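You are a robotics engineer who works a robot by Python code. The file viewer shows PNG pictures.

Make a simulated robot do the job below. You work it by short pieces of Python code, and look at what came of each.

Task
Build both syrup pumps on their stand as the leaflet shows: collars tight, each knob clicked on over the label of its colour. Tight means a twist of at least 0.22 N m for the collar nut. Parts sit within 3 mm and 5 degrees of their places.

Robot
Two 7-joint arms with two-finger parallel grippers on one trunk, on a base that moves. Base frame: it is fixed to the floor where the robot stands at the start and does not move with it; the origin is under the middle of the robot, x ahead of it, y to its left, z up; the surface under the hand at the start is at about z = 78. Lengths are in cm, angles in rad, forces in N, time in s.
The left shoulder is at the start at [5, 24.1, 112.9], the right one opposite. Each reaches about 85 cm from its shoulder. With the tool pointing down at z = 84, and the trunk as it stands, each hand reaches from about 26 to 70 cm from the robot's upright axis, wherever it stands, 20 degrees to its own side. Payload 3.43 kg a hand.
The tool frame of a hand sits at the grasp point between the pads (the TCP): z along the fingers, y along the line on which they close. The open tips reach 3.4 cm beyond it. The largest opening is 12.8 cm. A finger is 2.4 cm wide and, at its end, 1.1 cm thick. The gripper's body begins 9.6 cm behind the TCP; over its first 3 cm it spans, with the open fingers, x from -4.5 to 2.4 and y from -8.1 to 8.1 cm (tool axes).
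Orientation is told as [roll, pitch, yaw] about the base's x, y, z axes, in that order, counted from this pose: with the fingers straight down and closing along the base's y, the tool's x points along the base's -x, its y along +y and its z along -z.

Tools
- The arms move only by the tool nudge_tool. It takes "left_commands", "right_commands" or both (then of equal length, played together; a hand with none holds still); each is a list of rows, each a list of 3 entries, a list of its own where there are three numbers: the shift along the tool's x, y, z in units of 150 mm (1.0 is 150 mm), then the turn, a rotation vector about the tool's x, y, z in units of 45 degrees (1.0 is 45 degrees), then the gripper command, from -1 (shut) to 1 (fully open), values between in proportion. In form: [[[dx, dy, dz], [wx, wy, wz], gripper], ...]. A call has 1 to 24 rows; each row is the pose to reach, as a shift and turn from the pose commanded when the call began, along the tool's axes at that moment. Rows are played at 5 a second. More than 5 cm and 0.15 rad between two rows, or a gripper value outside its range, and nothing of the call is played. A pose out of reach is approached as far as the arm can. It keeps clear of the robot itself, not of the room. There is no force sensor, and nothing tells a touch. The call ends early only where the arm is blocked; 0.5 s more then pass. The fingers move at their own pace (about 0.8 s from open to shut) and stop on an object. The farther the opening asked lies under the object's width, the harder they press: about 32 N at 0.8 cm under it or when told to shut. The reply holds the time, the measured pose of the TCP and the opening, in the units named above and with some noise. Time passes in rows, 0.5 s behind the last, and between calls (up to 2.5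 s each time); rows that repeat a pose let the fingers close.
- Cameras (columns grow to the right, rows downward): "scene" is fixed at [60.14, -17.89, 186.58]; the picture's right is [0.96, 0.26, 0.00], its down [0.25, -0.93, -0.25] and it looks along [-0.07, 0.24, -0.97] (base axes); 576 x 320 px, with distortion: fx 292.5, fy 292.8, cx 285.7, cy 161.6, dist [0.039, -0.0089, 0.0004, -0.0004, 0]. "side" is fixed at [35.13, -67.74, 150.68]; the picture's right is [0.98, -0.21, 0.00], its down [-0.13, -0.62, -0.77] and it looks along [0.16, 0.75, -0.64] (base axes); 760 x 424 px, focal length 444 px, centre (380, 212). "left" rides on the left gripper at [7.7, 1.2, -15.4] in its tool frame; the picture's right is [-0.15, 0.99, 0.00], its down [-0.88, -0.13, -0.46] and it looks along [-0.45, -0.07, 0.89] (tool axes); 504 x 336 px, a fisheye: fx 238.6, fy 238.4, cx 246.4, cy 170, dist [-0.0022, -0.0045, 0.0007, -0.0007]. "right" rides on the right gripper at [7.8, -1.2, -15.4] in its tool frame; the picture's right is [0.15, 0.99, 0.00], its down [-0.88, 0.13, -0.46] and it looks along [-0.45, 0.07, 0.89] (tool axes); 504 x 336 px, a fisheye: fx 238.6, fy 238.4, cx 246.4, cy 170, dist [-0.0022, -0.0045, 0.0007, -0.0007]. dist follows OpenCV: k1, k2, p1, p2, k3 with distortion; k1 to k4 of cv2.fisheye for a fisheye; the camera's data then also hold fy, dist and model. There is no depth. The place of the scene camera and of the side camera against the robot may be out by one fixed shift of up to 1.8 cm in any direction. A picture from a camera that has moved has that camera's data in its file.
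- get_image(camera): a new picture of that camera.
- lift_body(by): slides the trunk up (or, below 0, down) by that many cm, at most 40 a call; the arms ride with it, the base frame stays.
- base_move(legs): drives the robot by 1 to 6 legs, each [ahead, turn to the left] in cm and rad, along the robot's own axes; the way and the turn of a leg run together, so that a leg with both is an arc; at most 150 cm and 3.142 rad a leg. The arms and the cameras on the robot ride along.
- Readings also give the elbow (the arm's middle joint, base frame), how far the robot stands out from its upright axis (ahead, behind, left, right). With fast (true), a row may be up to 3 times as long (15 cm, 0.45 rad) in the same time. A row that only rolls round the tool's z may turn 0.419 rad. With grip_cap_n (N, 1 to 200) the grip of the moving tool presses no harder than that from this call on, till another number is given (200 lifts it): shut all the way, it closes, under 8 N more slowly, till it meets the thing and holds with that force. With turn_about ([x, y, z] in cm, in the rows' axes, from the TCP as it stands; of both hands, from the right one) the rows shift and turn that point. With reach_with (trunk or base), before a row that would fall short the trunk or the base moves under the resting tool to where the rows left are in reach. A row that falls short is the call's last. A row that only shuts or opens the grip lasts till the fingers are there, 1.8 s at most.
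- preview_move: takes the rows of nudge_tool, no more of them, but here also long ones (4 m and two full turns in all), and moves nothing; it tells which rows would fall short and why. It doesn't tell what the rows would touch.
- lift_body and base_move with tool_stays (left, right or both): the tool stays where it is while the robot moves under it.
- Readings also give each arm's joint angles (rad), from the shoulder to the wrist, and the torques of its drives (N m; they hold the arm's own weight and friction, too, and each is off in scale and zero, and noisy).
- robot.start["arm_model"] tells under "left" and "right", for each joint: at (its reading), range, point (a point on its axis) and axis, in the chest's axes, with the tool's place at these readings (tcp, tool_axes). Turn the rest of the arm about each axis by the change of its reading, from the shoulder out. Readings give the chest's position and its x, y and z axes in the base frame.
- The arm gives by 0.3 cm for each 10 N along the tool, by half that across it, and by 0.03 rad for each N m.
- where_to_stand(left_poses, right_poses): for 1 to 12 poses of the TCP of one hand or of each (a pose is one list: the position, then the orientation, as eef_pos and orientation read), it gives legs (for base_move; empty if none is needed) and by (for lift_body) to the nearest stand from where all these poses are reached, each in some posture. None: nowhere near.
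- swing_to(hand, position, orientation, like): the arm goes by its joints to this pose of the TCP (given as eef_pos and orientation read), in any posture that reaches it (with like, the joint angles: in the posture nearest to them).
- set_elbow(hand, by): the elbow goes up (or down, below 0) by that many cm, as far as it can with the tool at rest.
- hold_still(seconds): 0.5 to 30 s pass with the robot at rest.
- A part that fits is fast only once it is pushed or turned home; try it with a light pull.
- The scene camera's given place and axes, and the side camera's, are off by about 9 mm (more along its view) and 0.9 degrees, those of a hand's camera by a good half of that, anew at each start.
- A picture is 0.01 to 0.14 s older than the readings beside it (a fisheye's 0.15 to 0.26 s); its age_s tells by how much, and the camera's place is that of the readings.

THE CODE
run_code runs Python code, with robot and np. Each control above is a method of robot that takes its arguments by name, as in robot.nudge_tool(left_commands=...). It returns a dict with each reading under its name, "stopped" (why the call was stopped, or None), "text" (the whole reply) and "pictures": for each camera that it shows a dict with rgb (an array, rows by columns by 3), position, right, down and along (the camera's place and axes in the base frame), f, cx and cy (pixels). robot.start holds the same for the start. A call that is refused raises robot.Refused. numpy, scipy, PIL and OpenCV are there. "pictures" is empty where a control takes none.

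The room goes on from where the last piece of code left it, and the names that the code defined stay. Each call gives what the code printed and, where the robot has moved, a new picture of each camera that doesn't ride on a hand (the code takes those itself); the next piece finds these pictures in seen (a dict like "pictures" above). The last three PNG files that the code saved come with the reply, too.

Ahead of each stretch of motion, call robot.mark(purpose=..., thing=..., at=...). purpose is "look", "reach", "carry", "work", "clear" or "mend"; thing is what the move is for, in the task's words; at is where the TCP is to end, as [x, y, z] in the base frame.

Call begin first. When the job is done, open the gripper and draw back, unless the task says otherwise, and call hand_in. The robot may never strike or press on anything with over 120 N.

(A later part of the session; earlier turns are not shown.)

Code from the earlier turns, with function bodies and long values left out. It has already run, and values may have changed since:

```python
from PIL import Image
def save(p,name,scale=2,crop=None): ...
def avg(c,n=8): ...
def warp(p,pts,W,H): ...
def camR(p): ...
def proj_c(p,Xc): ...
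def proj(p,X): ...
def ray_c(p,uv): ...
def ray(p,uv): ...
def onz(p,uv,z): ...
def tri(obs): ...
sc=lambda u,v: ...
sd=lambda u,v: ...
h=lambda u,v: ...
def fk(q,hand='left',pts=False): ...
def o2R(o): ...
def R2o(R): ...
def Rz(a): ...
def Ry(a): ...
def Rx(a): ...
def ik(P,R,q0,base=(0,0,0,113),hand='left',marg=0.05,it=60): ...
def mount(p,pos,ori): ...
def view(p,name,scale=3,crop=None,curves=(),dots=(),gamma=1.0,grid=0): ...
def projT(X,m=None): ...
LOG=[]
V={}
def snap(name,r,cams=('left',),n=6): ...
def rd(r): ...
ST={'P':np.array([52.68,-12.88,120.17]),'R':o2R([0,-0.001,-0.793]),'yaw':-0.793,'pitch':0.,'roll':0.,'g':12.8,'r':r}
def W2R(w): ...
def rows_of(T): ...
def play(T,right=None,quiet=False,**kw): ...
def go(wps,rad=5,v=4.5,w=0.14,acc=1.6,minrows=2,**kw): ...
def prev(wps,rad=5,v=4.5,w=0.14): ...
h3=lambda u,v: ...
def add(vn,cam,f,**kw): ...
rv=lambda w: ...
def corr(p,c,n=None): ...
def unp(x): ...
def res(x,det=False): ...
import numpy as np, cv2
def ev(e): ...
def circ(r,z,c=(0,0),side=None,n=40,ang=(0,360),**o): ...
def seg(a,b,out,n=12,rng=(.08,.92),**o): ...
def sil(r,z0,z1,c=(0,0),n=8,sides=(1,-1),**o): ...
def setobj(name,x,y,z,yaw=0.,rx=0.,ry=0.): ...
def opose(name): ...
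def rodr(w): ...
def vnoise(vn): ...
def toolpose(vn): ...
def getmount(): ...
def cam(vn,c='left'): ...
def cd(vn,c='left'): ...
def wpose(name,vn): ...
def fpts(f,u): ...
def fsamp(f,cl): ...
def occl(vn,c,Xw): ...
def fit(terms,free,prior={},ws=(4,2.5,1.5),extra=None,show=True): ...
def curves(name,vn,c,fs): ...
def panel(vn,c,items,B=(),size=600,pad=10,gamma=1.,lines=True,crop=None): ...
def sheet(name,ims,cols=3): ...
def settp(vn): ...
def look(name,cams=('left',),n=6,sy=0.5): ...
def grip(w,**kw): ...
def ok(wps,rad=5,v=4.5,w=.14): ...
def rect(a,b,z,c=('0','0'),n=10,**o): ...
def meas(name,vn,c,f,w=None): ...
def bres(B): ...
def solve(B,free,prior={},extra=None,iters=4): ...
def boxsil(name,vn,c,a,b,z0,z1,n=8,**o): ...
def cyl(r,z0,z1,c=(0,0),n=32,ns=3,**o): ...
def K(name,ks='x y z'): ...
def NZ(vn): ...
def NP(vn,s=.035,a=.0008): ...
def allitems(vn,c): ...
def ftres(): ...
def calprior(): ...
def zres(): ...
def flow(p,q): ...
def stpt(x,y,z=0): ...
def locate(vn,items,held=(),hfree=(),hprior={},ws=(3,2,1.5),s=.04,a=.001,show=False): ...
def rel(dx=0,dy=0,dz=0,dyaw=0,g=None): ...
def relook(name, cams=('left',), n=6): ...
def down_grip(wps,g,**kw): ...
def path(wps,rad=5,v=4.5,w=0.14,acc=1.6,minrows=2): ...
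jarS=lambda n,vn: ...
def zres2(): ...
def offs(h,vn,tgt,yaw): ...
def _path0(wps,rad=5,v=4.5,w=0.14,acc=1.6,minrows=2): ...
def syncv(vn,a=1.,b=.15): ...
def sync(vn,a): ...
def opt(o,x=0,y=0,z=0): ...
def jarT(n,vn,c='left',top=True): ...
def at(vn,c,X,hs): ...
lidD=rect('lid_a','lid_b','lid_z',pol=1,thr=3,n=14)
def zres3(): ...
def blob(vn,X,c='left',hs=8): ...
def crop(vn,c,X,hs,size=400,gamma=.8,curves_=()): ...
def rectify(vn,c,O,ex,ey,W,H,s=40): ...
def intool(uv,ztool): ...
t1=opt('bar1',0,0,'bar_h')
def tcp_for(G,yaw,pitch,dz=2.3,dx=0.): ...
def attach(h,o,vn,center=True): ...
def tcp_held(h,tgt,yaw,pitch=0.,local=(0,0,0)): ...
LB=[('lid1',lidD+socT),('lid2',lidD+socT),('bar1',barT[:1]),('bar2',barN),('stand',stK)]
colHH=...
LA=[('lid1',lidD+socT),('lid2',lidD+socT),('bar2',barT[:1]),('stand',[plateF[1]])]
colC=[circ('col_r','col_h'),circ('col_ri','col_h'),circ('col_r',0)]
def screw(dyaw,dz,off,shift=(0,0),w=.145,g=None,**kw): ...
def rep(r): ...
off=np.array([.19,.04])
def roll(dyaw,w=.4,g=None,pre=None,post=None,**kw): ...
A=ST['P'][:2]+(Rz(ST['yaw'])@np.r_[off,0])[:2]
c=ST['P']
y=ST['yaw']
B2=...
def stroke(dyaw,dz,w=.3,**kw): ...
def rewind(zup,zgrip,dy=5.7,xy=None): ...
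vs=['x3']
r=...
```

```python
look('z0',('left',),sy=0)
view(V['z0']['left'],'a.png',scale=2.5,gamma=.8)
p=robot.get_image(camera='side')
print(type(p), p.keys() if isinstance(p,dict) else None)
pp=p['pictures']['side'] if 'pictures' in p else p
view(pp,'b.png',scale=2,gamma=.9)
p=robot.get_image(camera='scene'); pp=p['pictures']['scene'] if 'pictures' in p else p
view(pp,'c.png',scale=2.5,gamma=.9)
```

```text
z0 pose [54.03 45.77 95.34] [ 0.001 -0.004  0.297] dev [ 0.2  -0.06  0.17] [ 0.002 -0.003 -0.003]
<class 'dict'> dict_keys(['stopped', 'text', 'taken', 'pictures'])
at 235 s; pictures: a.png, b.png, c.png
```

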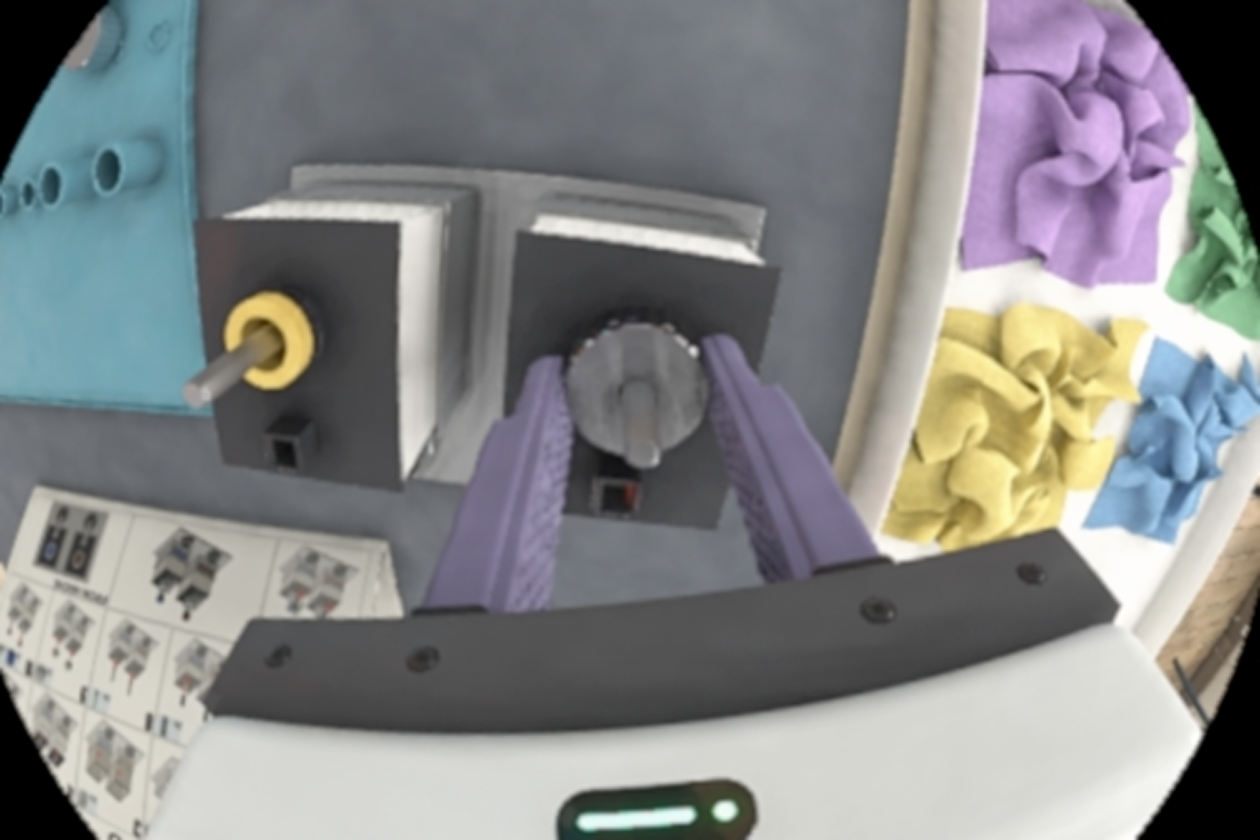

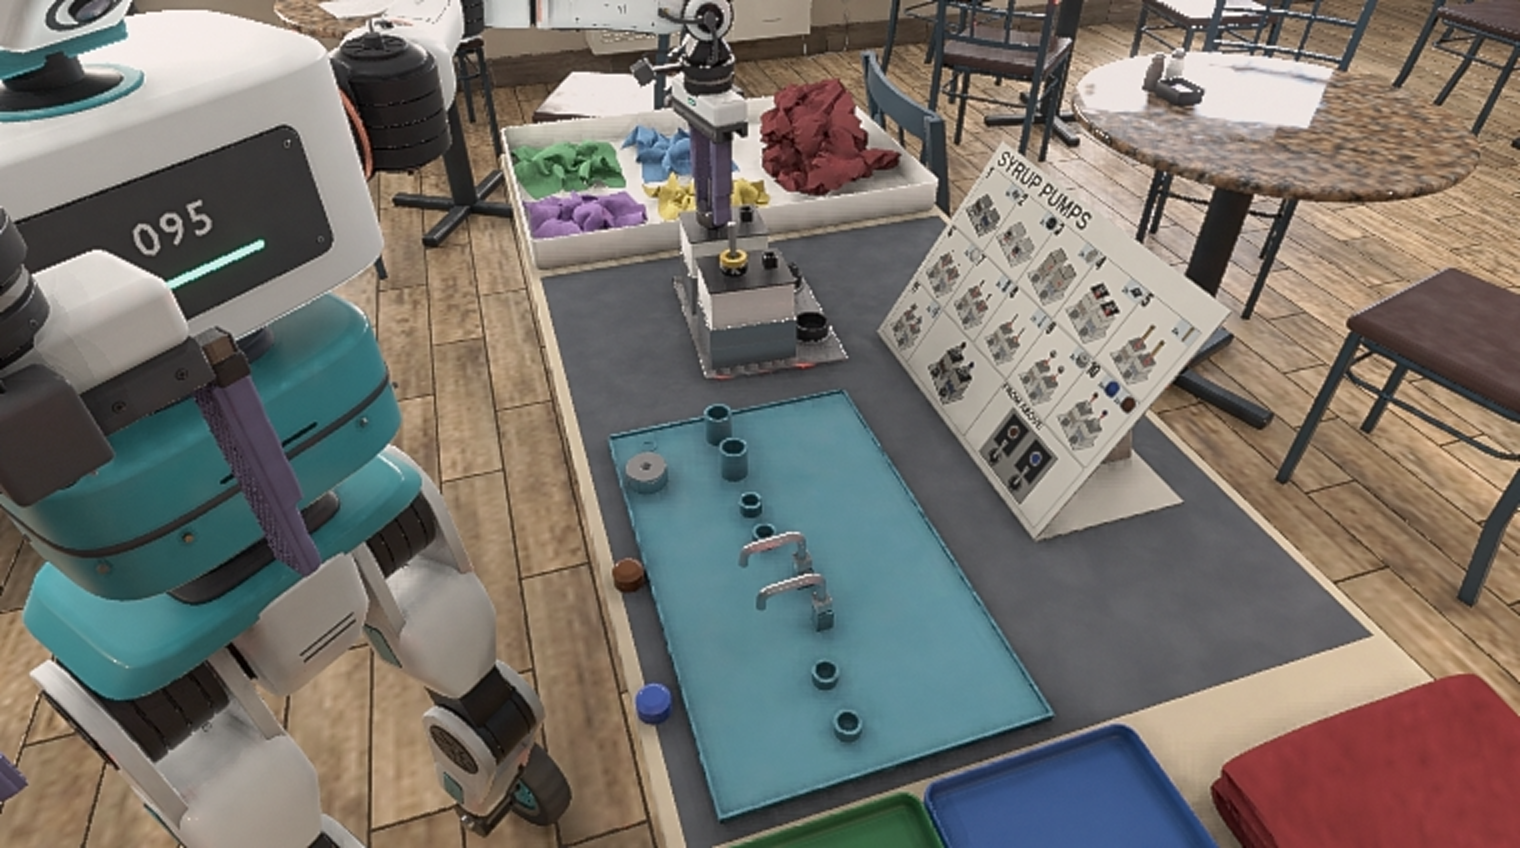

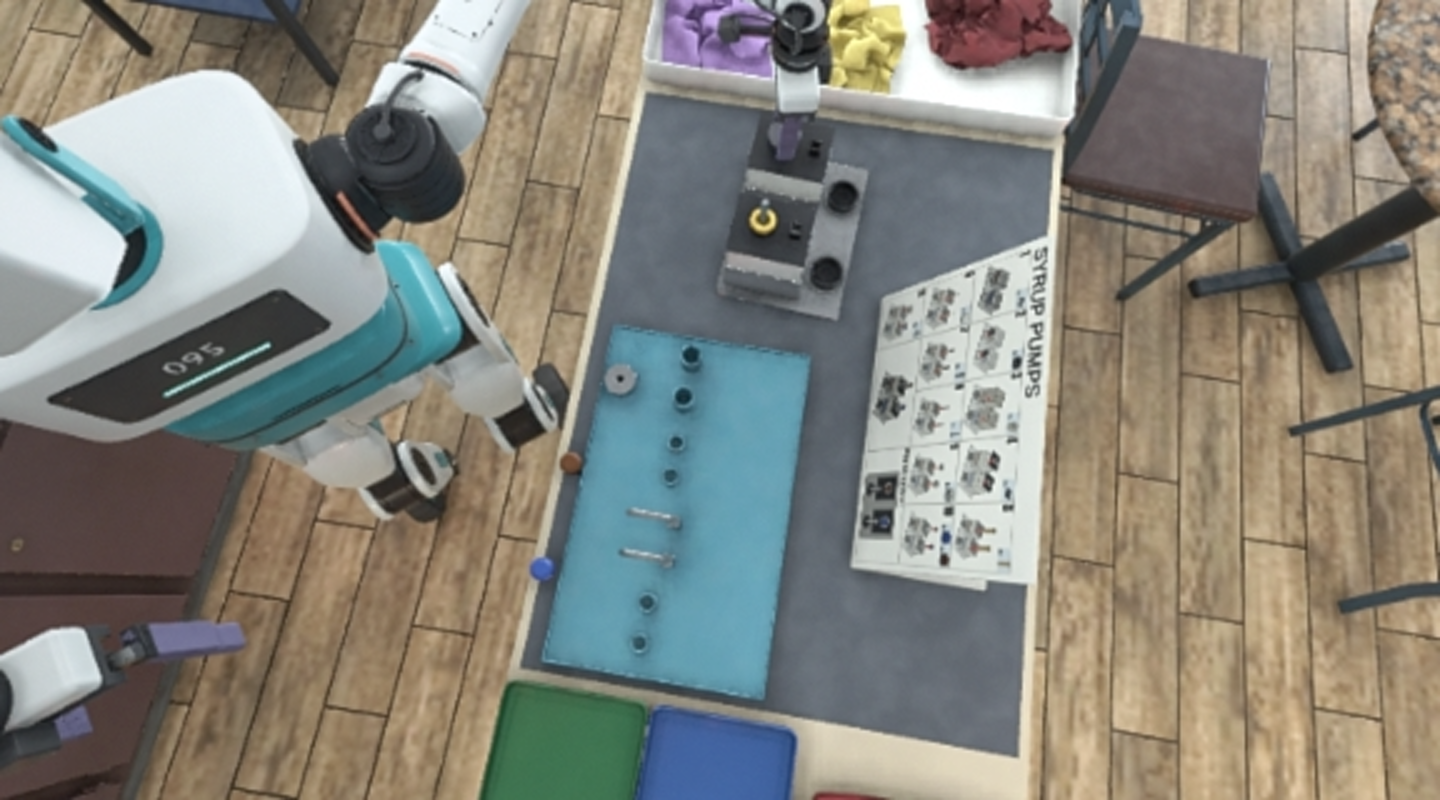

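```python
robot.mark(purpose='work',thing='collar nut of the far pump: screw it tight',at=[53.83,45.82,95.1])
r=rewind(95.9,95.22)
r=stroke(-2.85,-0.14)
look('x5',sy=0)
view(V['x5']['left'],'a.png',scale=2.5,gamma=.8)
```

```text
yaw 6.000 q7 2.87 z 95.44 cmd 95.22 dev [ 0.12 -0.1   0.22] [0.002 0.001 0.006] tq [-4.38, 3.03, 6.45, 0.24, -0.01, 0.03, -0.09] grip 4.62 
yaw 3.150 q7 0.02 z 95.31 cmd 95.08 dev [ 0.1  -0.    0.23] [ 0.001 -0.001  0.003] tq [-4.7, 1.18, 6.8, 0.9, 0.06, -0.03, -0.19] grip 4.51 
x5 pose [53.89 45.74 95.27] [-0.001  0.001 -3.131] dev [ 0.07 -0.08  0.19] [ 0.001 -0.001  0.002]
at 244 s; pictures: scene, side, a.png
```

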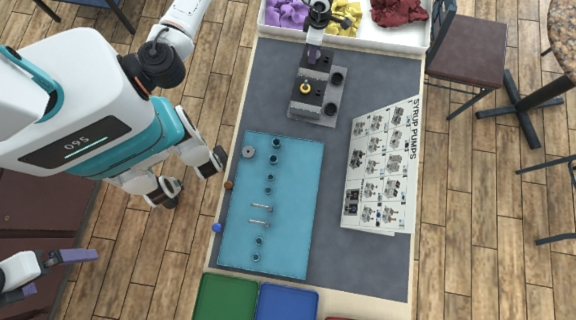

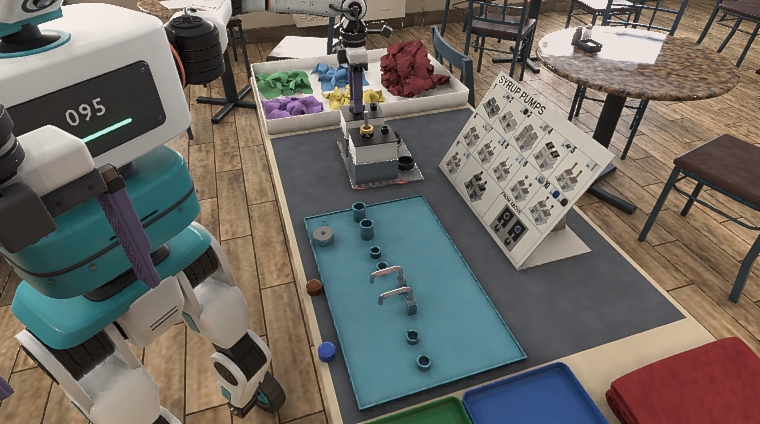

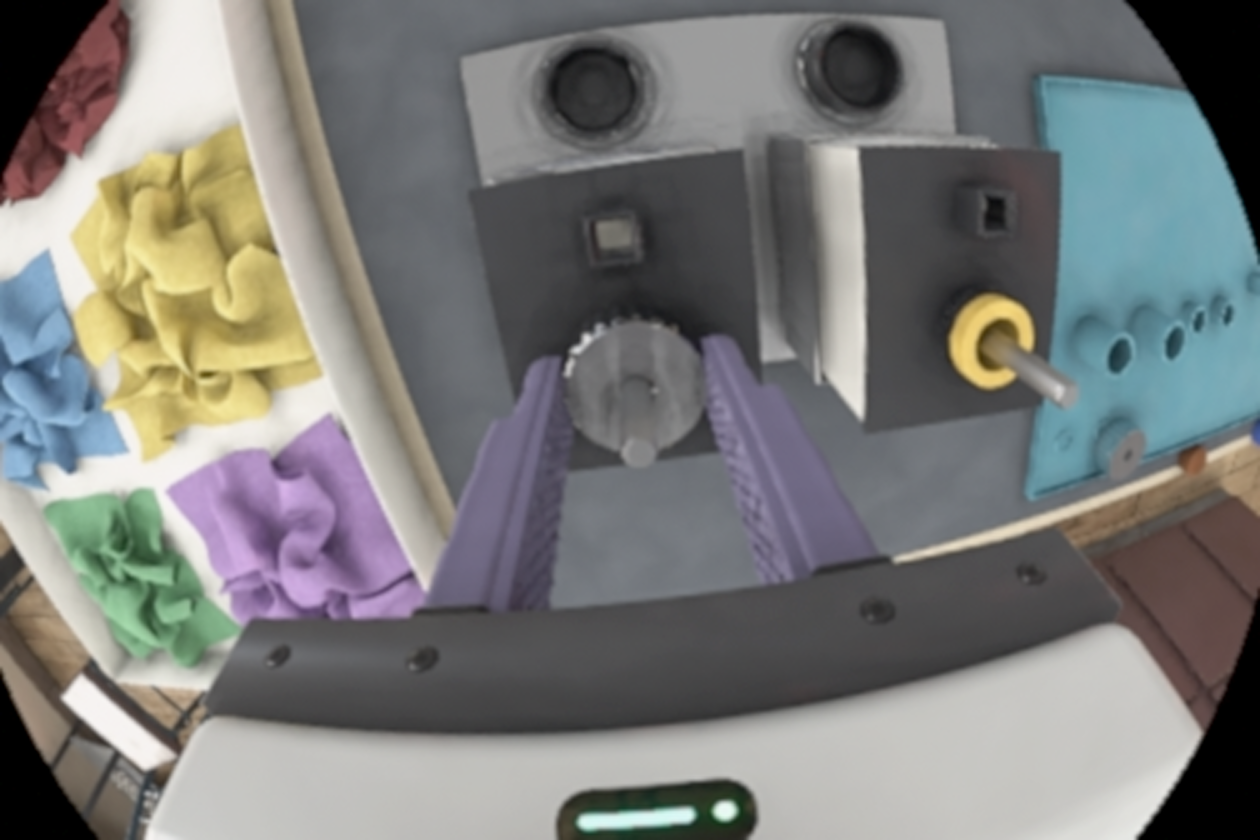

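```python
for i in range(3):
    r=stroke(-0.9,-0.04,w=.2)
    if r['left_joint torques'][6]<-0.33: break
look('x6',sy=0)
view(V['x6']['left'],'a.png',scale=2.5,gamma=.8)
```

```text
yaw 2.250 q7 -0.87 z 95.18 cmd 95.04 dev [0.2  0.13 0.14] [ 0.006 -0.003  0.005] tq [-3.61, 0.98, 6.1, 1.22, 0.31, 0.23, -0.2] grip 4.62 
yaw 1.350 q7 -1.77 z 95.18 cmd 95.00 dev [0.17 0.15 0.18] [ 0.001 -0.001  0.005] tq [-4.38, 1.59, 6.6, 1.06, -0.1, -0.08, -0.36] grip 4.65 
x6 pose [53.93 45.93 95.18] [ 0.    -0.001  1.357] dev [0.11 0.11 0.18] [ 0.001 -0.     0.007]
at 248 s; pictures: scene, side, a.png
```

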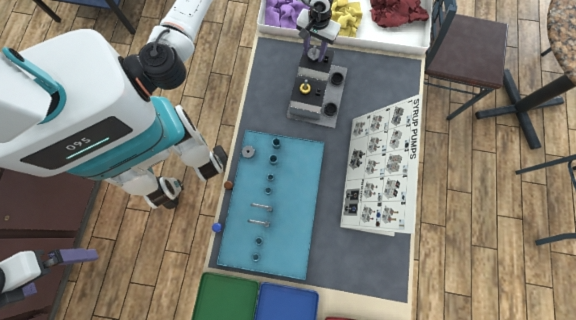

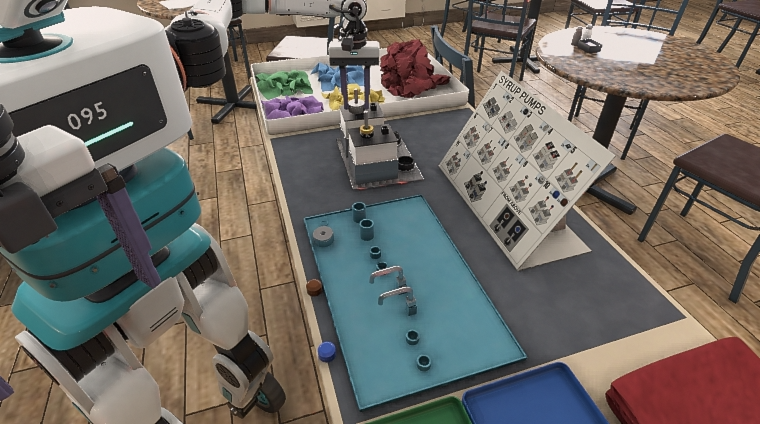

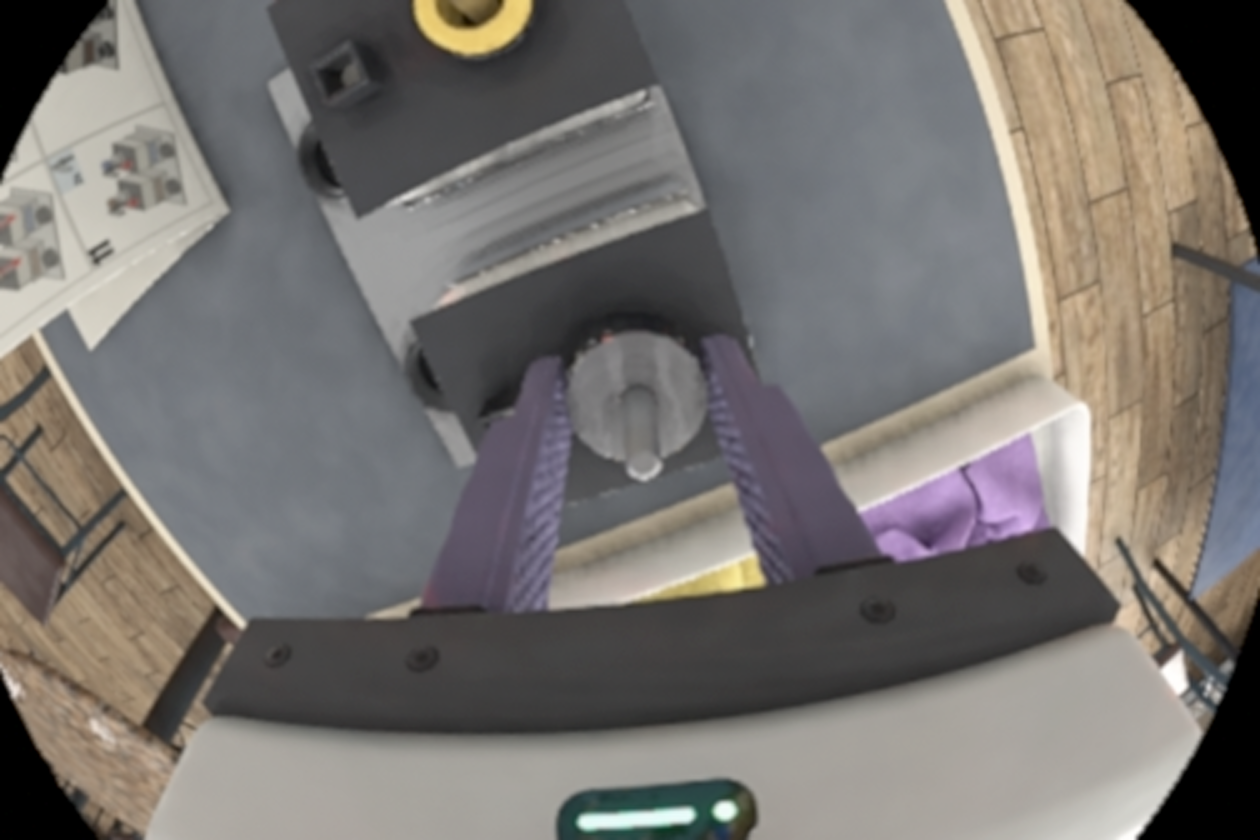

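```python
def gimg(c,n=6):
    ps=[robot.get_image(camera=c)['pictures'][c] for i in range(n)]
    return np.mean([p['rgb'].astype(float) for p in ps],0)
S_now=gimg('side'); C_now=gimg('scene')
print([ (k,[c for c in V[k] if c in('side','scene')]) for k in V if ('side' in V[k] or 'scene' in V[k])])
print(LA); print(LB)
print([(np.round(t[3],2),r['left_joint torques'][6]) for t,r in LOG[-40:]])
```

```text
'out': (1, 0, 0), 'n': 14, 'rng': (0.08, 0.92), 'pol': 1, 'thr': 3}, {'t': 's', 'a': '(0+(-1)*(lid_a),0+(-1)*(lid_b),lid_z)', 'b': '(0+(-1)*(lid_a),0+(1)*(lid_b),lid_z)', 'out': (-1, 0, 0), 'n': 14, 'rng': (0.08, 0.92), 'pol': 1, 'thr': 3}, {'t': 's', 'a': '(0+(-1)*(lid_a),0+(1)*(lid_b),lid_z)', 'b': '(0+(1)*(lid_a),0+(1)*(lid_b),lid_z)', 'out': (0, 1, 0), 'n': 14, 'rng': (0.08, 0.92), 'pol': 1, 'thr': 3}, {'t': 's', 'a': '(0+(-1)*(lid_a),0+(-1)*(lid_b),lid_z)', 'b': '(0+(1)*(lid_a),0+(-1)*(lid_b),lid_z)', 'out': (0, -1, 0), 'n': 14, 'rng': (0.08, 0.92), 'pol': 1, 'thr': 3}, {'t': 's', 'a': '(so_x+(1)*(so_ai),0+(-1)*(so_ai),so_z)', 'b': '(so_x+(1)*(so_ai),0+(1)*(so_ai),so_z)', 'out': (1, 0, 0), 'n': 3, 'rng': (0.3, 0.7), 'ch': 'R', 'pol': 1, 'thr': 3}, {'t': 's', 'a': '(so_x+(-1)*(so_ai),0+(-1)*(so_ai),so_z)', 'b': '(so_x+(-1)*(so_ai),0+(1)*(so_ai),so_z)', 'out': (-1, 0, 0), 'n': 3, 'rng': (0.3, 0.7), 'ch': 'R', 'pol': 1, 'thr': 3}, {'t': 's', 'a': '(so_x+(-1)*(so_ai),0+(1)*(so_ai),so_z)', 'b': '(so_x+(1)*(so_ai),0+(1)*(so_ai),so_z)', 'out': (0, 1, 0), 'n': 3, 'rng': (0.3, 0.7), 'ch': 'R', 'pol': 1, 'thr': 3}, {'t': 's', 'a': '(so_x+(-1)*(so_ai),0+(-1)*(so_ai),so_z)', 'b': '(so_x+(1)*(so_ai),0+(-1)*(so_ai),so_z)', 'out': (0, -1, 0), 'n': 3, 'rng': (0.3, 0.7), 'ch': 'R', 'pol': 1, 'thr': 3}]), ('lid2', [{'t': 's', 'a': '(0+(1)*(lid_a),0+(-1)*(lid_b),lid_z)', 'b': '(0+(1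)*(lid_a),0+(1)*(lid_b),lid_z)', 'out': (1, 0, 0), 'n': 14, 'rng': (0.08, 0.92), 'pol': 1, 'thr': 3}, {'t': 's', 'a': '(0+(-1)*(lid_a),0+(-1)*(lid_b),lid_z)', 'b': '(0+(-1)*(lid_a),0+(1)*(lid_b),lid_z)', 'out': (-1, 0, 0), 'n': 14, 'rng': (0.08, 0.92), 'pol': 1, 'thr': 3}, {'t': 's', 'a': '(0+(-1)*(lid_a),0+(1)*(lid_b),lid_z)', 'b': '(0+(1)*(lid_a),0+(1)*(lid_b),lid_z)', 'out': (0, 1, 0), 'n': 14, 'rng': (0.08, 0.92), 'pol': 1, 'thr': 3}, {'t': 's', 'a': '(0+(-1)*(lid_a),0+(-1)*(lid_b),lid_z)', 'b': '(0+(1)*(lid_a),0+(-1)*(lid_b),lid_z)', 'out': (0, -1, 0), 'n': 14, 'rng': (0.08, 0.92), 'pol': 1, 'thr': 3}, {'t': 's', 'a': '(so_x+(1)*(so_ai),0+(-1)*(so_ai),so_z)', 'b': '(so_x+(1)*(so_ai),0+(1)*(so_ai),so_z)', 'out': (1, 0, 0), 'n': 3, 'rng': (0.3, 0.7), 'ch': 'R', 'pol': 1, 'thr': 3}, {'t': 's', 'a': '(so_x+(-1)*(so_ai),0+(-1)*(so_ai),so_z)', 'b': '(so_x+(-1)*(so_ai),0+(1)*(so_ai),so_z)', 'out': (-1, 0, 0), 'n': 3, 'rng': (0.3, 0.7), 'ch': 'R', 'pol': 1, 'thr': 3}, {'t': 's', 'a': '(so_x+(-1)*(so_ai),0+(1)*(so_ai),so_z)', 'b': '(so_x+(1)*(so_ai),0+(1)*(so_ai),so_z)', 'out': (0, 1, 0), 'n': 3, 'rng': (0.3, 0.7), 'ch': 'R', 'pol': 1, 'thr': 3}, {'t': 's', 'a': '(so_x+(-1)*(so_ai),0+(-1)*(so_ai),so_z)', 'b': '(so_x+(1)*(so_ai),0+(-1)*(so_ai),so_z)', 'out': (0, -1, 0), 'n': 3, 'rng': (0.3, 0.7), 'ch': 'R', 'pol': 1, 'thr': 3}]), ('bar2', [{'t': 'c', 'r': 'bar_R', 'z': 'bar_h', 'c': (0, 0), 'side': 'far', 'n': 28, 'ang': (0, 360), 'ch': 'y', 'pol': -1}]), ('stand', [{'t': 's', 'a': '((st_x1+st_x0)/2+(-1)*((st_x1-st_x0)/2),0+(-1)*(st_y),st_t)', 'b': '((st_x1+st_x0)/2+(-1)*((st_x1-st_x0)/2),0+(1)*(st_y),st_t)', 'out': (-1, 0, 0), 'n': 16, 'rng': (0.08, 0.92), 'pol': -1}])]
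[('lid1', [{'t': 's', 'a': '(0+(1)*(lid_a),0+(-1)*(lid_b),lid_z)', 'b': '(0+(1)*(lid_a),0+(1)*(lid_b),lid_z)', 'out': (1, 0, 0), 'n': 14, 'rng': (0.08, 0.92), 'pol': 1, 'thr': 3}, {'t': 's', 'a': '(0+(-1)*(lid_a),0+(-1)*(lid_b),lid_z)', 'b': '(0+(-1)*(lid_a),0+(1)*(lid_b),lid_z)', 'out': (-1, 0, 0), 'n': 14, 'rng': (0.08, 0.92), 'pol': 1, 'thr': 3}, {'t': 's', 'a': '(0+(-1)*(lid_a),0+(1)*(lid_b),lid_z)', 'b': '(0+(1)*(lid_a),0+(1)*(lid_b),lid_z)', 'out': (0, 1, 0), 'n': 14, 'rng': (0.08, 0.92), 'pol': 1, 'thr': 3}, {'t': 's', 'a': '(0+(-1)*(lid_a),0+(-1)*(lid_b),lid_z)', 'b': '(0+(1)*(lid_a),0+(-1)*(lid_b),lid_z)', 'out': (0, -1, 0), 'n': 14, 'rng': (0.08, 0.92), 'pol': 1, 'thr': 3}, {'t': 's', 'a': '(so_x+(1)*(so_ai),0+(-1)*(so_ai),so_z)', 'b': '(so_x+(1)*(so_ai),0+(1)*(so_ai),so_z)', 'out': (1, 0, 0), 'n': 3, 'rng': (0.3, 0.7), 'ch': 'R', 'pol': 1, 'thr': 3}, {'t': 's', 'a': '(so_x+(-1)*(so_ai),0+(-1)*(so_ai),so_z)', 'b': '(so_x+(-1)*(so_ai),0+(1)*(so_ai),so_z)', 'out': (-1, 0, 0), 'n': 3, 'rng': (0.3, 0.7), 'ch': 'R', 'pol': 1, 'thr': 3}, {'t': 's', 'a': '(so_x+(-1)*(so_ai),0+(1)*(so_ai),so_z)', 'b': '(so_x+(1)*(so_ai),0+(1)*(so_ai),so_z)', 'out': (0, 1, 0), 'n': 3, 'rng': (0.3, 0.7), 'ch': 'R', 'pol': 1, 'thr': 3}, {'t': 's', 'a': '(so_x+(-1)*(so_ai),0+(-1)*(so_ai),so_z)', 'b': '(so_x+(1)*(so_ai),0+(-1)*(so_ai),so_z)', 'out': (0, -1, 0), 'n': 3, 'rng': (0.3, 0.7), 'ch': 'R', 'pol': 1, 'thr': 3}]), ('lid2', [{'t': 's', 'a': '(0+(1)*(lid_a),0+(-1)*(lid_b),lid_z)', 'b': '(0+(1)*(lid_a),0+(1)*(lid_b),lid_z)', 'out': (1, 0, 0), 'n': 14, 'rng': (0.08, 0.92), 'pol': 1, 'thr': 3}, {'t': 's', 'a': '(0+(-1)*(lid_a),0+(-1)*(lid_b),lid_z)', 'b': '(0+(-1)*(lid_a),0+(1)*(lid_b),lid_z)', 'out': (-1, 0, 0), 'n': 14, 'rng': (0.08, 0.92), 'pol': 1, 'thr': 3}, {'t': 's', 'a': '(0+(-1)*(lid_a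),0+(1)*(lid_b),lid_z)', 'b': '(0+(1)*(lid_a),0+(1)*(lid_b),lid_z)', 'out': (0, 1, 0), 'n': 14, 'rng': (0.08, 0.92), 'pol': 1, 'thr': 3}, {'t': 's', 'a': '(0+(-1)*(lid_a),0+(-1)*(lid_b),lid_z)', 'b': '(0+(1)*(lid_a),0+(-1)*(lid_b),lid_z)', 'out': (0, -1, 0), 'n': 14, 'rng': (0.08, 0.92), 'pol': 1, 'thr': 3}, {'t': 's', 'a': '(so_x+(1)*(so_ai),0+(-1)*(so_ai),so_z)', 'b': '(so_x+(1)*(so_ai),0+(1)*(so_ai),so_z)', 'out': (1, 0, 0), 'n': 3, 'rng': (0.3, 0.7), 'ch': 'R', 'pol': 1, 'thr': 3}, {'t': 's', 'a': '(so_x+(-1)*(so_ai),0+(-1)*(so_ai),so_z)', 'b': '(so_x+(-1)*(so_ai),0+(1)*(so_ai),so_z)', 'out': (-1, 0, 0), 'n': 3, 'rng': (0.3, 0.7), 'ch': 'R', 'pol': 1, 'thr': 3}, {'t': 's', 'a': '(so_x+(-1)*(so_ai),0+(1)*(so_ai),so_z)', 'b': '(so_x+(1)*(so_ai),0+(1)*(so_ai),so_z)', 'out': (0, 1, 0), 'n': 3, 'rng': (0.3, 0.7), 'ch': 'R', 'pol': 1, 'thr': 3}, {'t': 's', 'a': '(so_x+(-1)*(so_ai),0+(-1)*(so_ai),so_z)', 'b': '(so_x+(1)*(so_ai),0+(-1)*(so_ai),so_z)', 'out': (0, -1, 0), 'n': 3, 'rng': (0.3, 0.7), 'ch': 'R', 'pol': 1, 'thr': 3}]), ('bar1', [{'t': 'c', 'r': 'bar_R', 'z': 'bar_h', 'c': (0, 0), 'side': 'far', 'n': 28, 'ang': (0, 360), 'ch': 'y', 'pol': -1}]), ('bar2', [{'t': 'c', 'r': 'bar_R', 'z': 'bar_h-.8', 'c': (0, 0), 'side': 'near', 'n': 40, 'ang': (0, 360), 'ch': 'y', 'pol': -1}, {'t': 'c', 'r': 'bar_R', 'z': 'bar_h', 'c': (0, 0), 'side': 'far', 'n': 40, 'ang': (0, 360), 'ch': 'y', 'pol': -1}]), ('stand', [{'t': 's', 'a': '((st_x1+st_x0)/2+(1)*((st_x1-st_x0)/2),0+(-1)*(st_y),st_t)', 'b': '((st_x1+st_x0)/2+(1)*((st_x1-st_x0)/2),0+(1)*(st_y),st_t)', 'out': (1, 0, 0), 'n': 16, 'rng': (0.08, 0.92), 'pol': -1}, {'t': 's', 'a': '((st_x1+st_x0)/2+(-1)*((st_x1-st_x0)/2),0+(1)*(st_y),st_t)', 'b': '((st_x1+st_x0)/2+(1)*((st_x1-st_x0)/2),0+(1)*(st_y),st_t)', 'out': (0, 1, 0), 'n': 5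, 'rng': (0.8, 0.95), 'pol': -1}, {'t': 's', 'a': '((st_x1+st_x0)/2+(-1)*((st_x1-st_x0)/2),0+(-1)*(st_y),st_t)', 'b': '((st_x1+st_x0)/2+(1)*((st_x1-st_x0)/2),0+(-1)*(st_y),st_t)', 'out': (0, -1, 0), 'n': 4, 'rng': (0.75, 0.95), 'pol': -1}])]
[(np.float64(1.57), -0.01), (np.float64(1.57), -0.06), (np.float64(1.57), 0.0), (np.float64(1.57), -0.09), (np.float64(1.57), -0.08), (np.float64(2.52), -0.14), (np.float64(2.52), -0.07), (np.float64(3.69), -0.13), (np.float64(3.69), -0.09), (np.float64(3.69), -0.06), (np.float64(3.14), -0.15), (np.float64(3.14), -0.12), (np.float64(3.14), -0.13), (np.float64(3.14), -0.02), (np.float64(3.14), -0.1), (np.float64(3.14), 0.0), (np.float64(3.14), -0.06), (np.float64(3.14), -0.03), (np.float64(3.14), -0.04), (np.float64(3.14), -0.03), (np.float64(3.14), -0.09), (np.float64(3.14), -0.01), (np.float64(4.6), -0.06), (np.float64(4.6), -0.05), (np.float64(5.95), -0.11), (np.float64(5.95), -0.05), (np.float64(5.95), -0.02), (np.float64(4.5), -0.14), (np.float64(2.4), -0.13), (np.float64(0.3), -0.14), (np.float64(6.0), -0.09), (np.float64(3.15), -0.08), (np.float64(0.3), -0.1), (np.float64(6.0), -0.12), (np.float64(3.15), -0.16), (np.float64(0.3), -0.1), (np.float64(6.0), -0.09), (np.float64(3.15), -0.19), (np.float64(2.25), -0.2), (np.float64(1.35), -0.36)]
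at 248 s; pictures: none, as the robot has not moved
```

```python
ks=[k for k in V if ('side' in V[k])]
print(ks, [k for k in V if 'scene' in V[k]])
ref=V[ks[-1]]['side']['rgb'].astype(float)
a=view(ref,None,6,(325,95,435,200)); b=view(S_now,None,6,(325,95,435,200))
d=view(np.clip(128+2*(S_now-ref),0,255),None,6,(325,95,435,200))
Image.fromarray(np.hstack([a,b,d])).save('a.png')
import inspect
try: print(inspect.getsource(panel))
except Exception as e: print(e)
B=locate('x6',[('lid1',lidD),('lid2',lidD)])
im=panel('x6','left',[('lid1',lidD),('lid2',lidD)],B,size=900)
Image.fromarray(im).save('b.png')
```

```text
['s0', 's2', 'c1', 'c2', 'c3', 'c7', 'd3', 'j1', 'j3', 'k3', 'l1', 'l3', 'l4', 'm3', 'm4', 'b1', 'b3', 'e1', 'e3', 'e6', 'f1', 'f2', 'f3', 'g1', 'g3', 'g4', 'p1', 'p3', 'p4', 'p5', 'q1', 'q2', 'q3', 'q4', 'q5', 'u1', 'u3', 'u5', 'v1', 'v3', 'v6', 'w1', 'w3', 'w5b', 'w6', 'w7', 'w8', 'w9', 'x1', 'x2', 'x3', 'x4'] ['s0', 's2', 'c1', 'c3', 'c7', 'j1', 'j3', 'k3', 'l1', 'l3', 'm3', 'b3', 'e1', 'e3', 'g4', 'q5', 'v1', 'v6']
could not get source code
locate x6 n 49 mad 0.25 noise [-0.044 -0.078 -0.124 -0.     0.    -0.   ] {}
at 248 s; pictures: a.png, b.png
```

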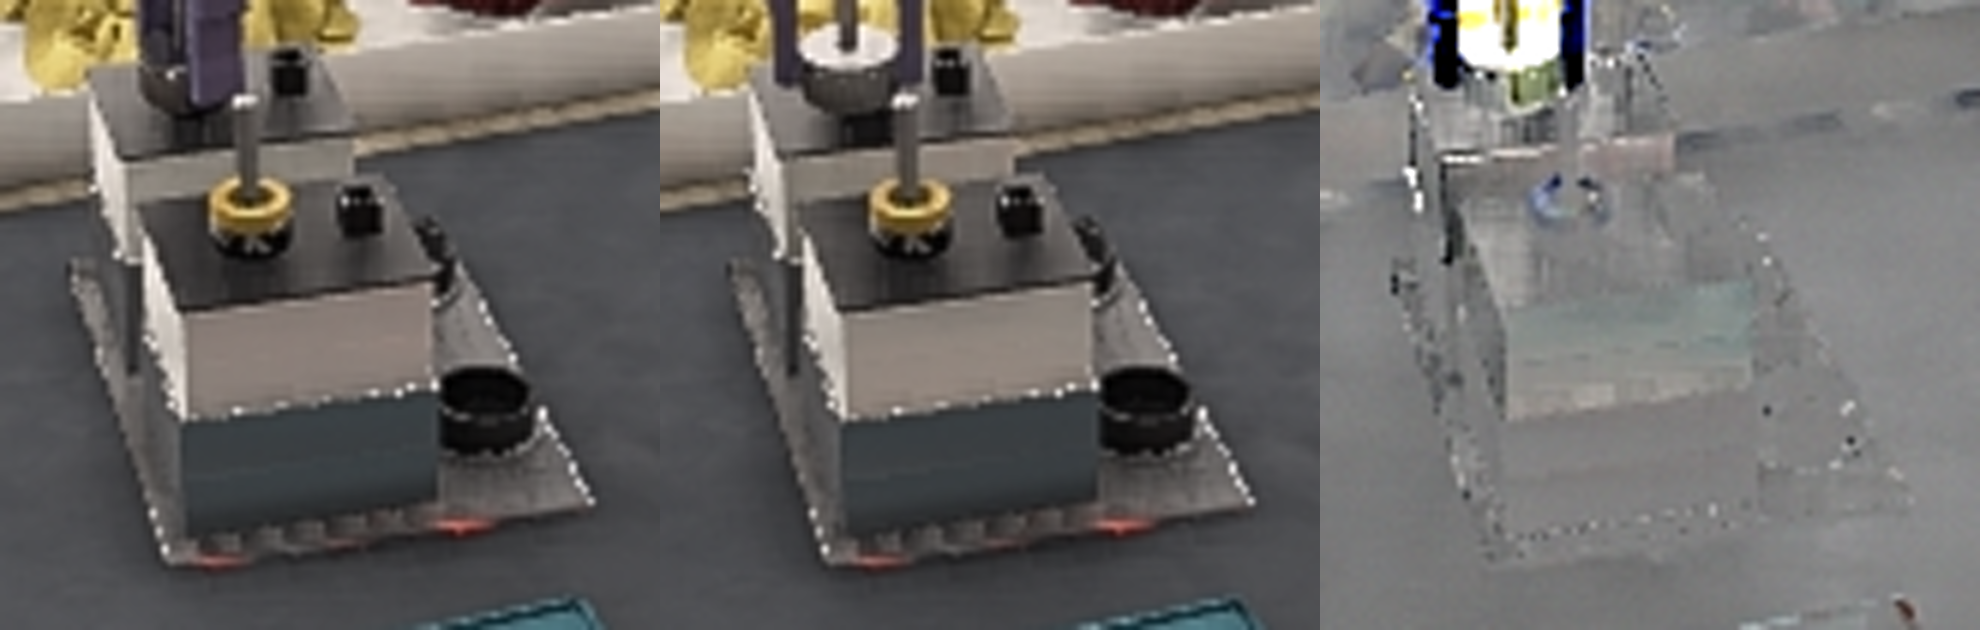

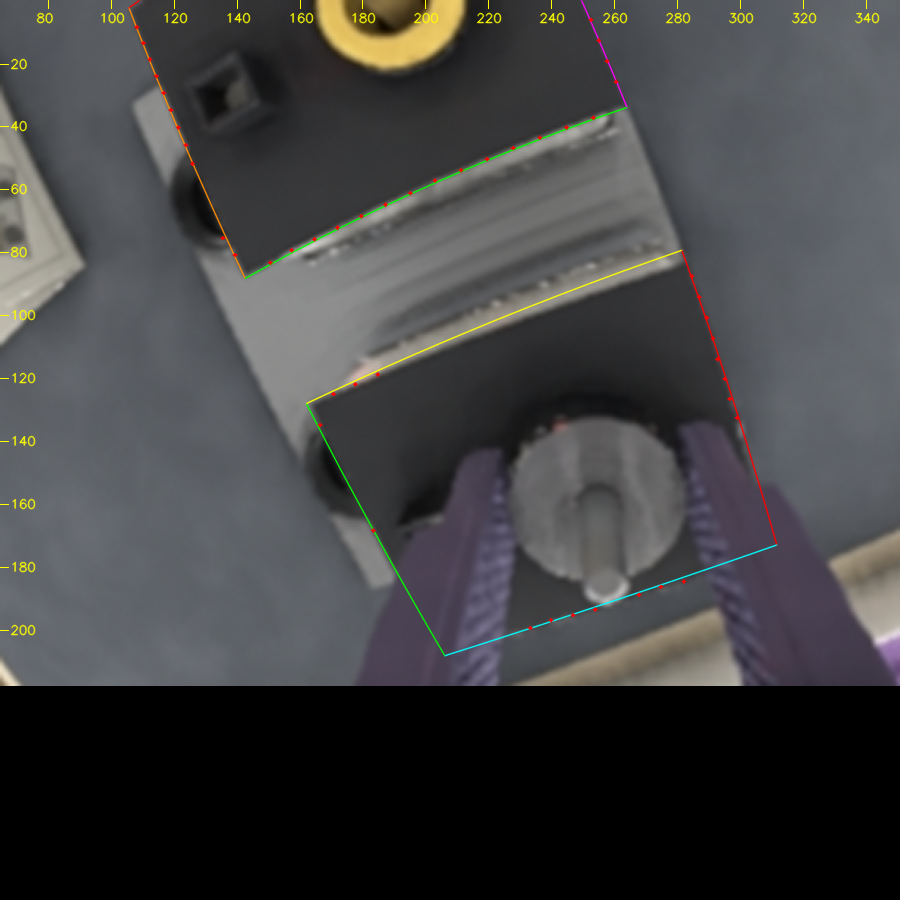

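```python
r=roll(-0.3,.12)
look('x7',sy=0)
S2=gimg('side')
a=view(S_now,None,6,(325,95,435,200)); b=view(S2,None,6,(325,95,435,200))
d=view(np.clip(128+2*(S2-S_now),0,255),None,6,(325,95,435,200))
Image.fromarray(np.hstack([a,b,d])).save('a.png')
Image.fromarray(np.hstack([view(V[k]['left'],None,7,(200,110,320,210),gamma=.8) for k in('x6','x7')])).save('b.png')
```

```text
yaw 1.050 q7 -2.08 z 95.18 cmd 95.00 dev [-0.01 -0.01  0.18] [0.001 0.003 0.004] tq [-4.68, 0.41, 7.3, 0.7, -0.19, -0.48, -0.28] grip 4.59 
x7 pose [53.84 45.79 95.18] [0.003 0.001 1.053] dev [ 0.01 -0.04  0.18] [0.001 0.003 0.003]
at 250 s; pictures: scene, side, a.png, b.png
```

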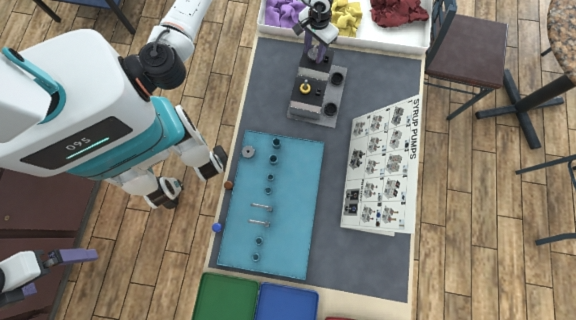

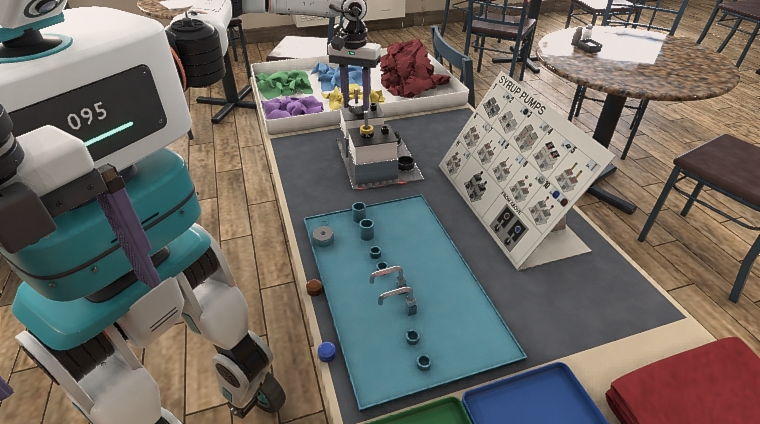

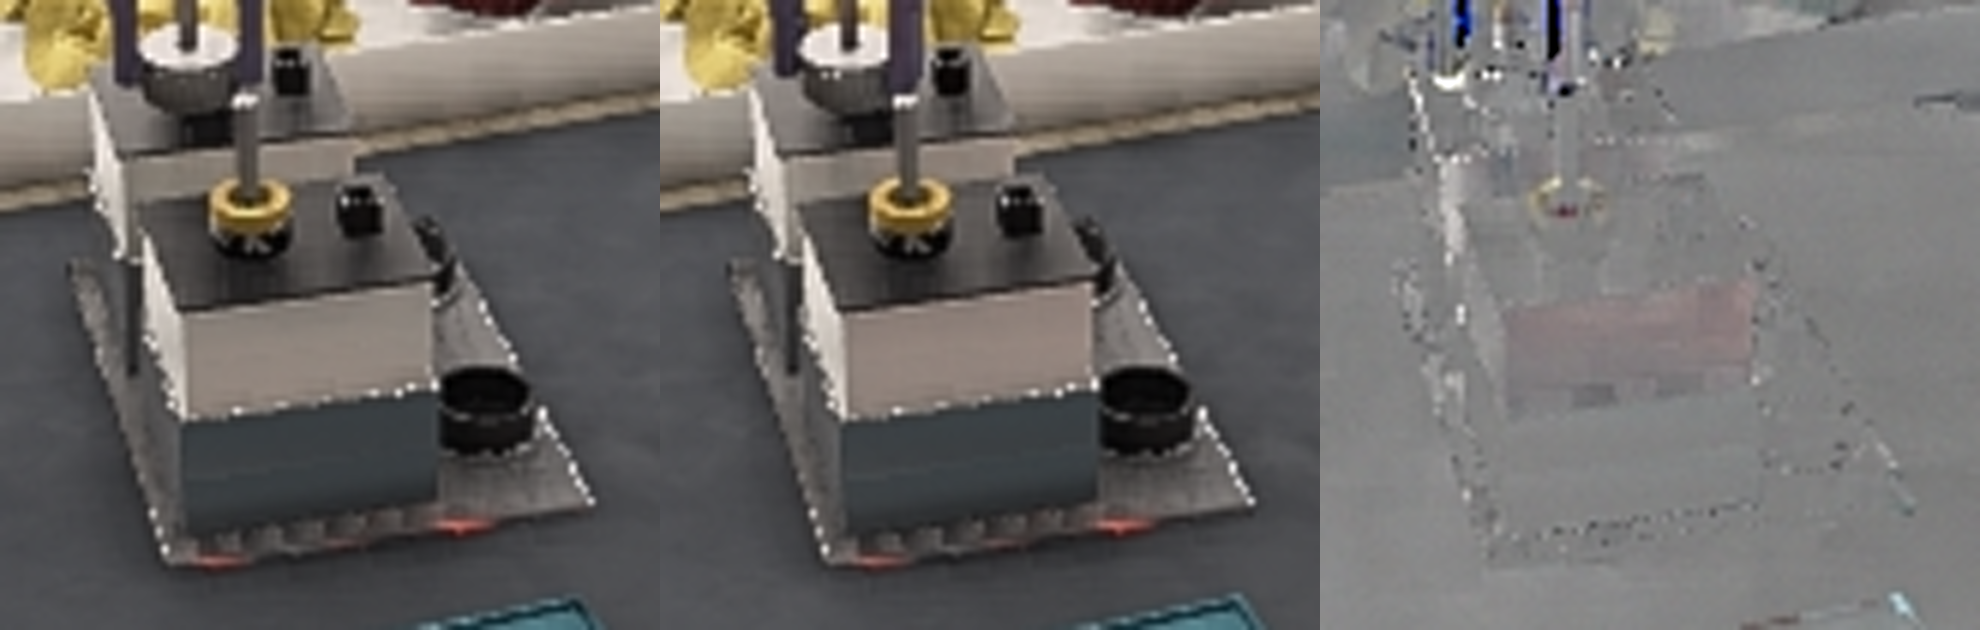

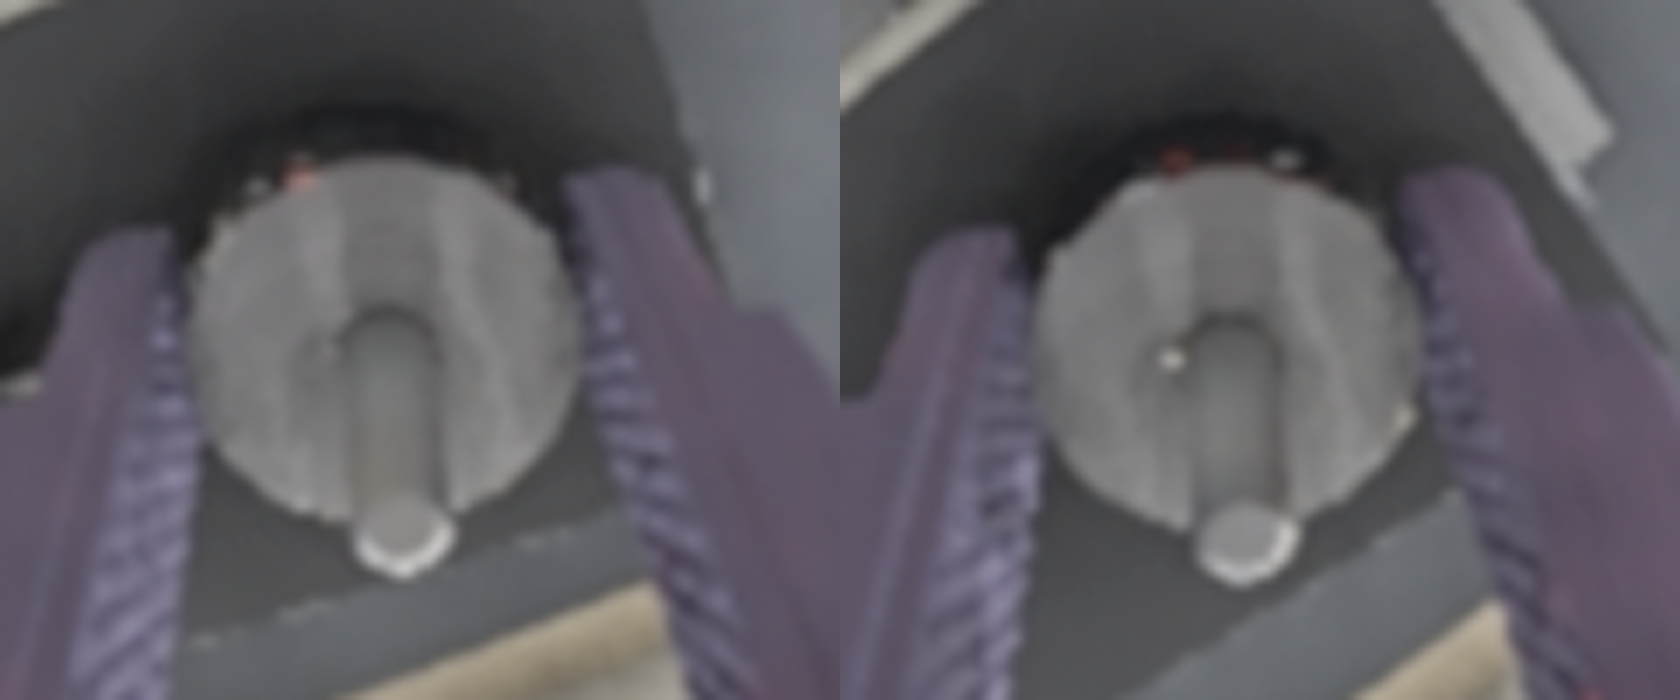

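```python
c=ST['P']
r=roll(-0.2,.08,pre=[[c[0],c[1],c[2],ST['yaw'],0,3.4,0]],grip_cap_n=27)
look('x8',sy=0)
S3=gimg('side')
a=view(S2,None,6,(325,95,435,200)); b=view(S3,None,6,(325,95,435,200))
d=view(np.clip(128+2*(S3-S2),0,255),None,6,(325,95,435,200))
Image.fromarray(np.hstack([a,b,d])).save('a.png')
Image.fromarray(np.hstack([view(V[k]['left'],None,7,(200,110,320,210),gamma=.8) for k in('x7','x8')])).save('b.png')
```

```text
yaw 0.850 q7 -2.26 z 95.23 cmd 95.00 dev [0.11 0.07 0.23] [0.001 0.001 0.016] tq [-3.95, 0.38, 7.12, 2.22, 0.34, -0.28, -0.54] grip 4.55 
x8 pose [53.91 45.9  95.18] [ 0.002 -0.     0.866] dev [0.08 0.08 0.18] [0.002 0.001 0.016]
at 251 s; pictures: scene, side, a.png, b.png
```

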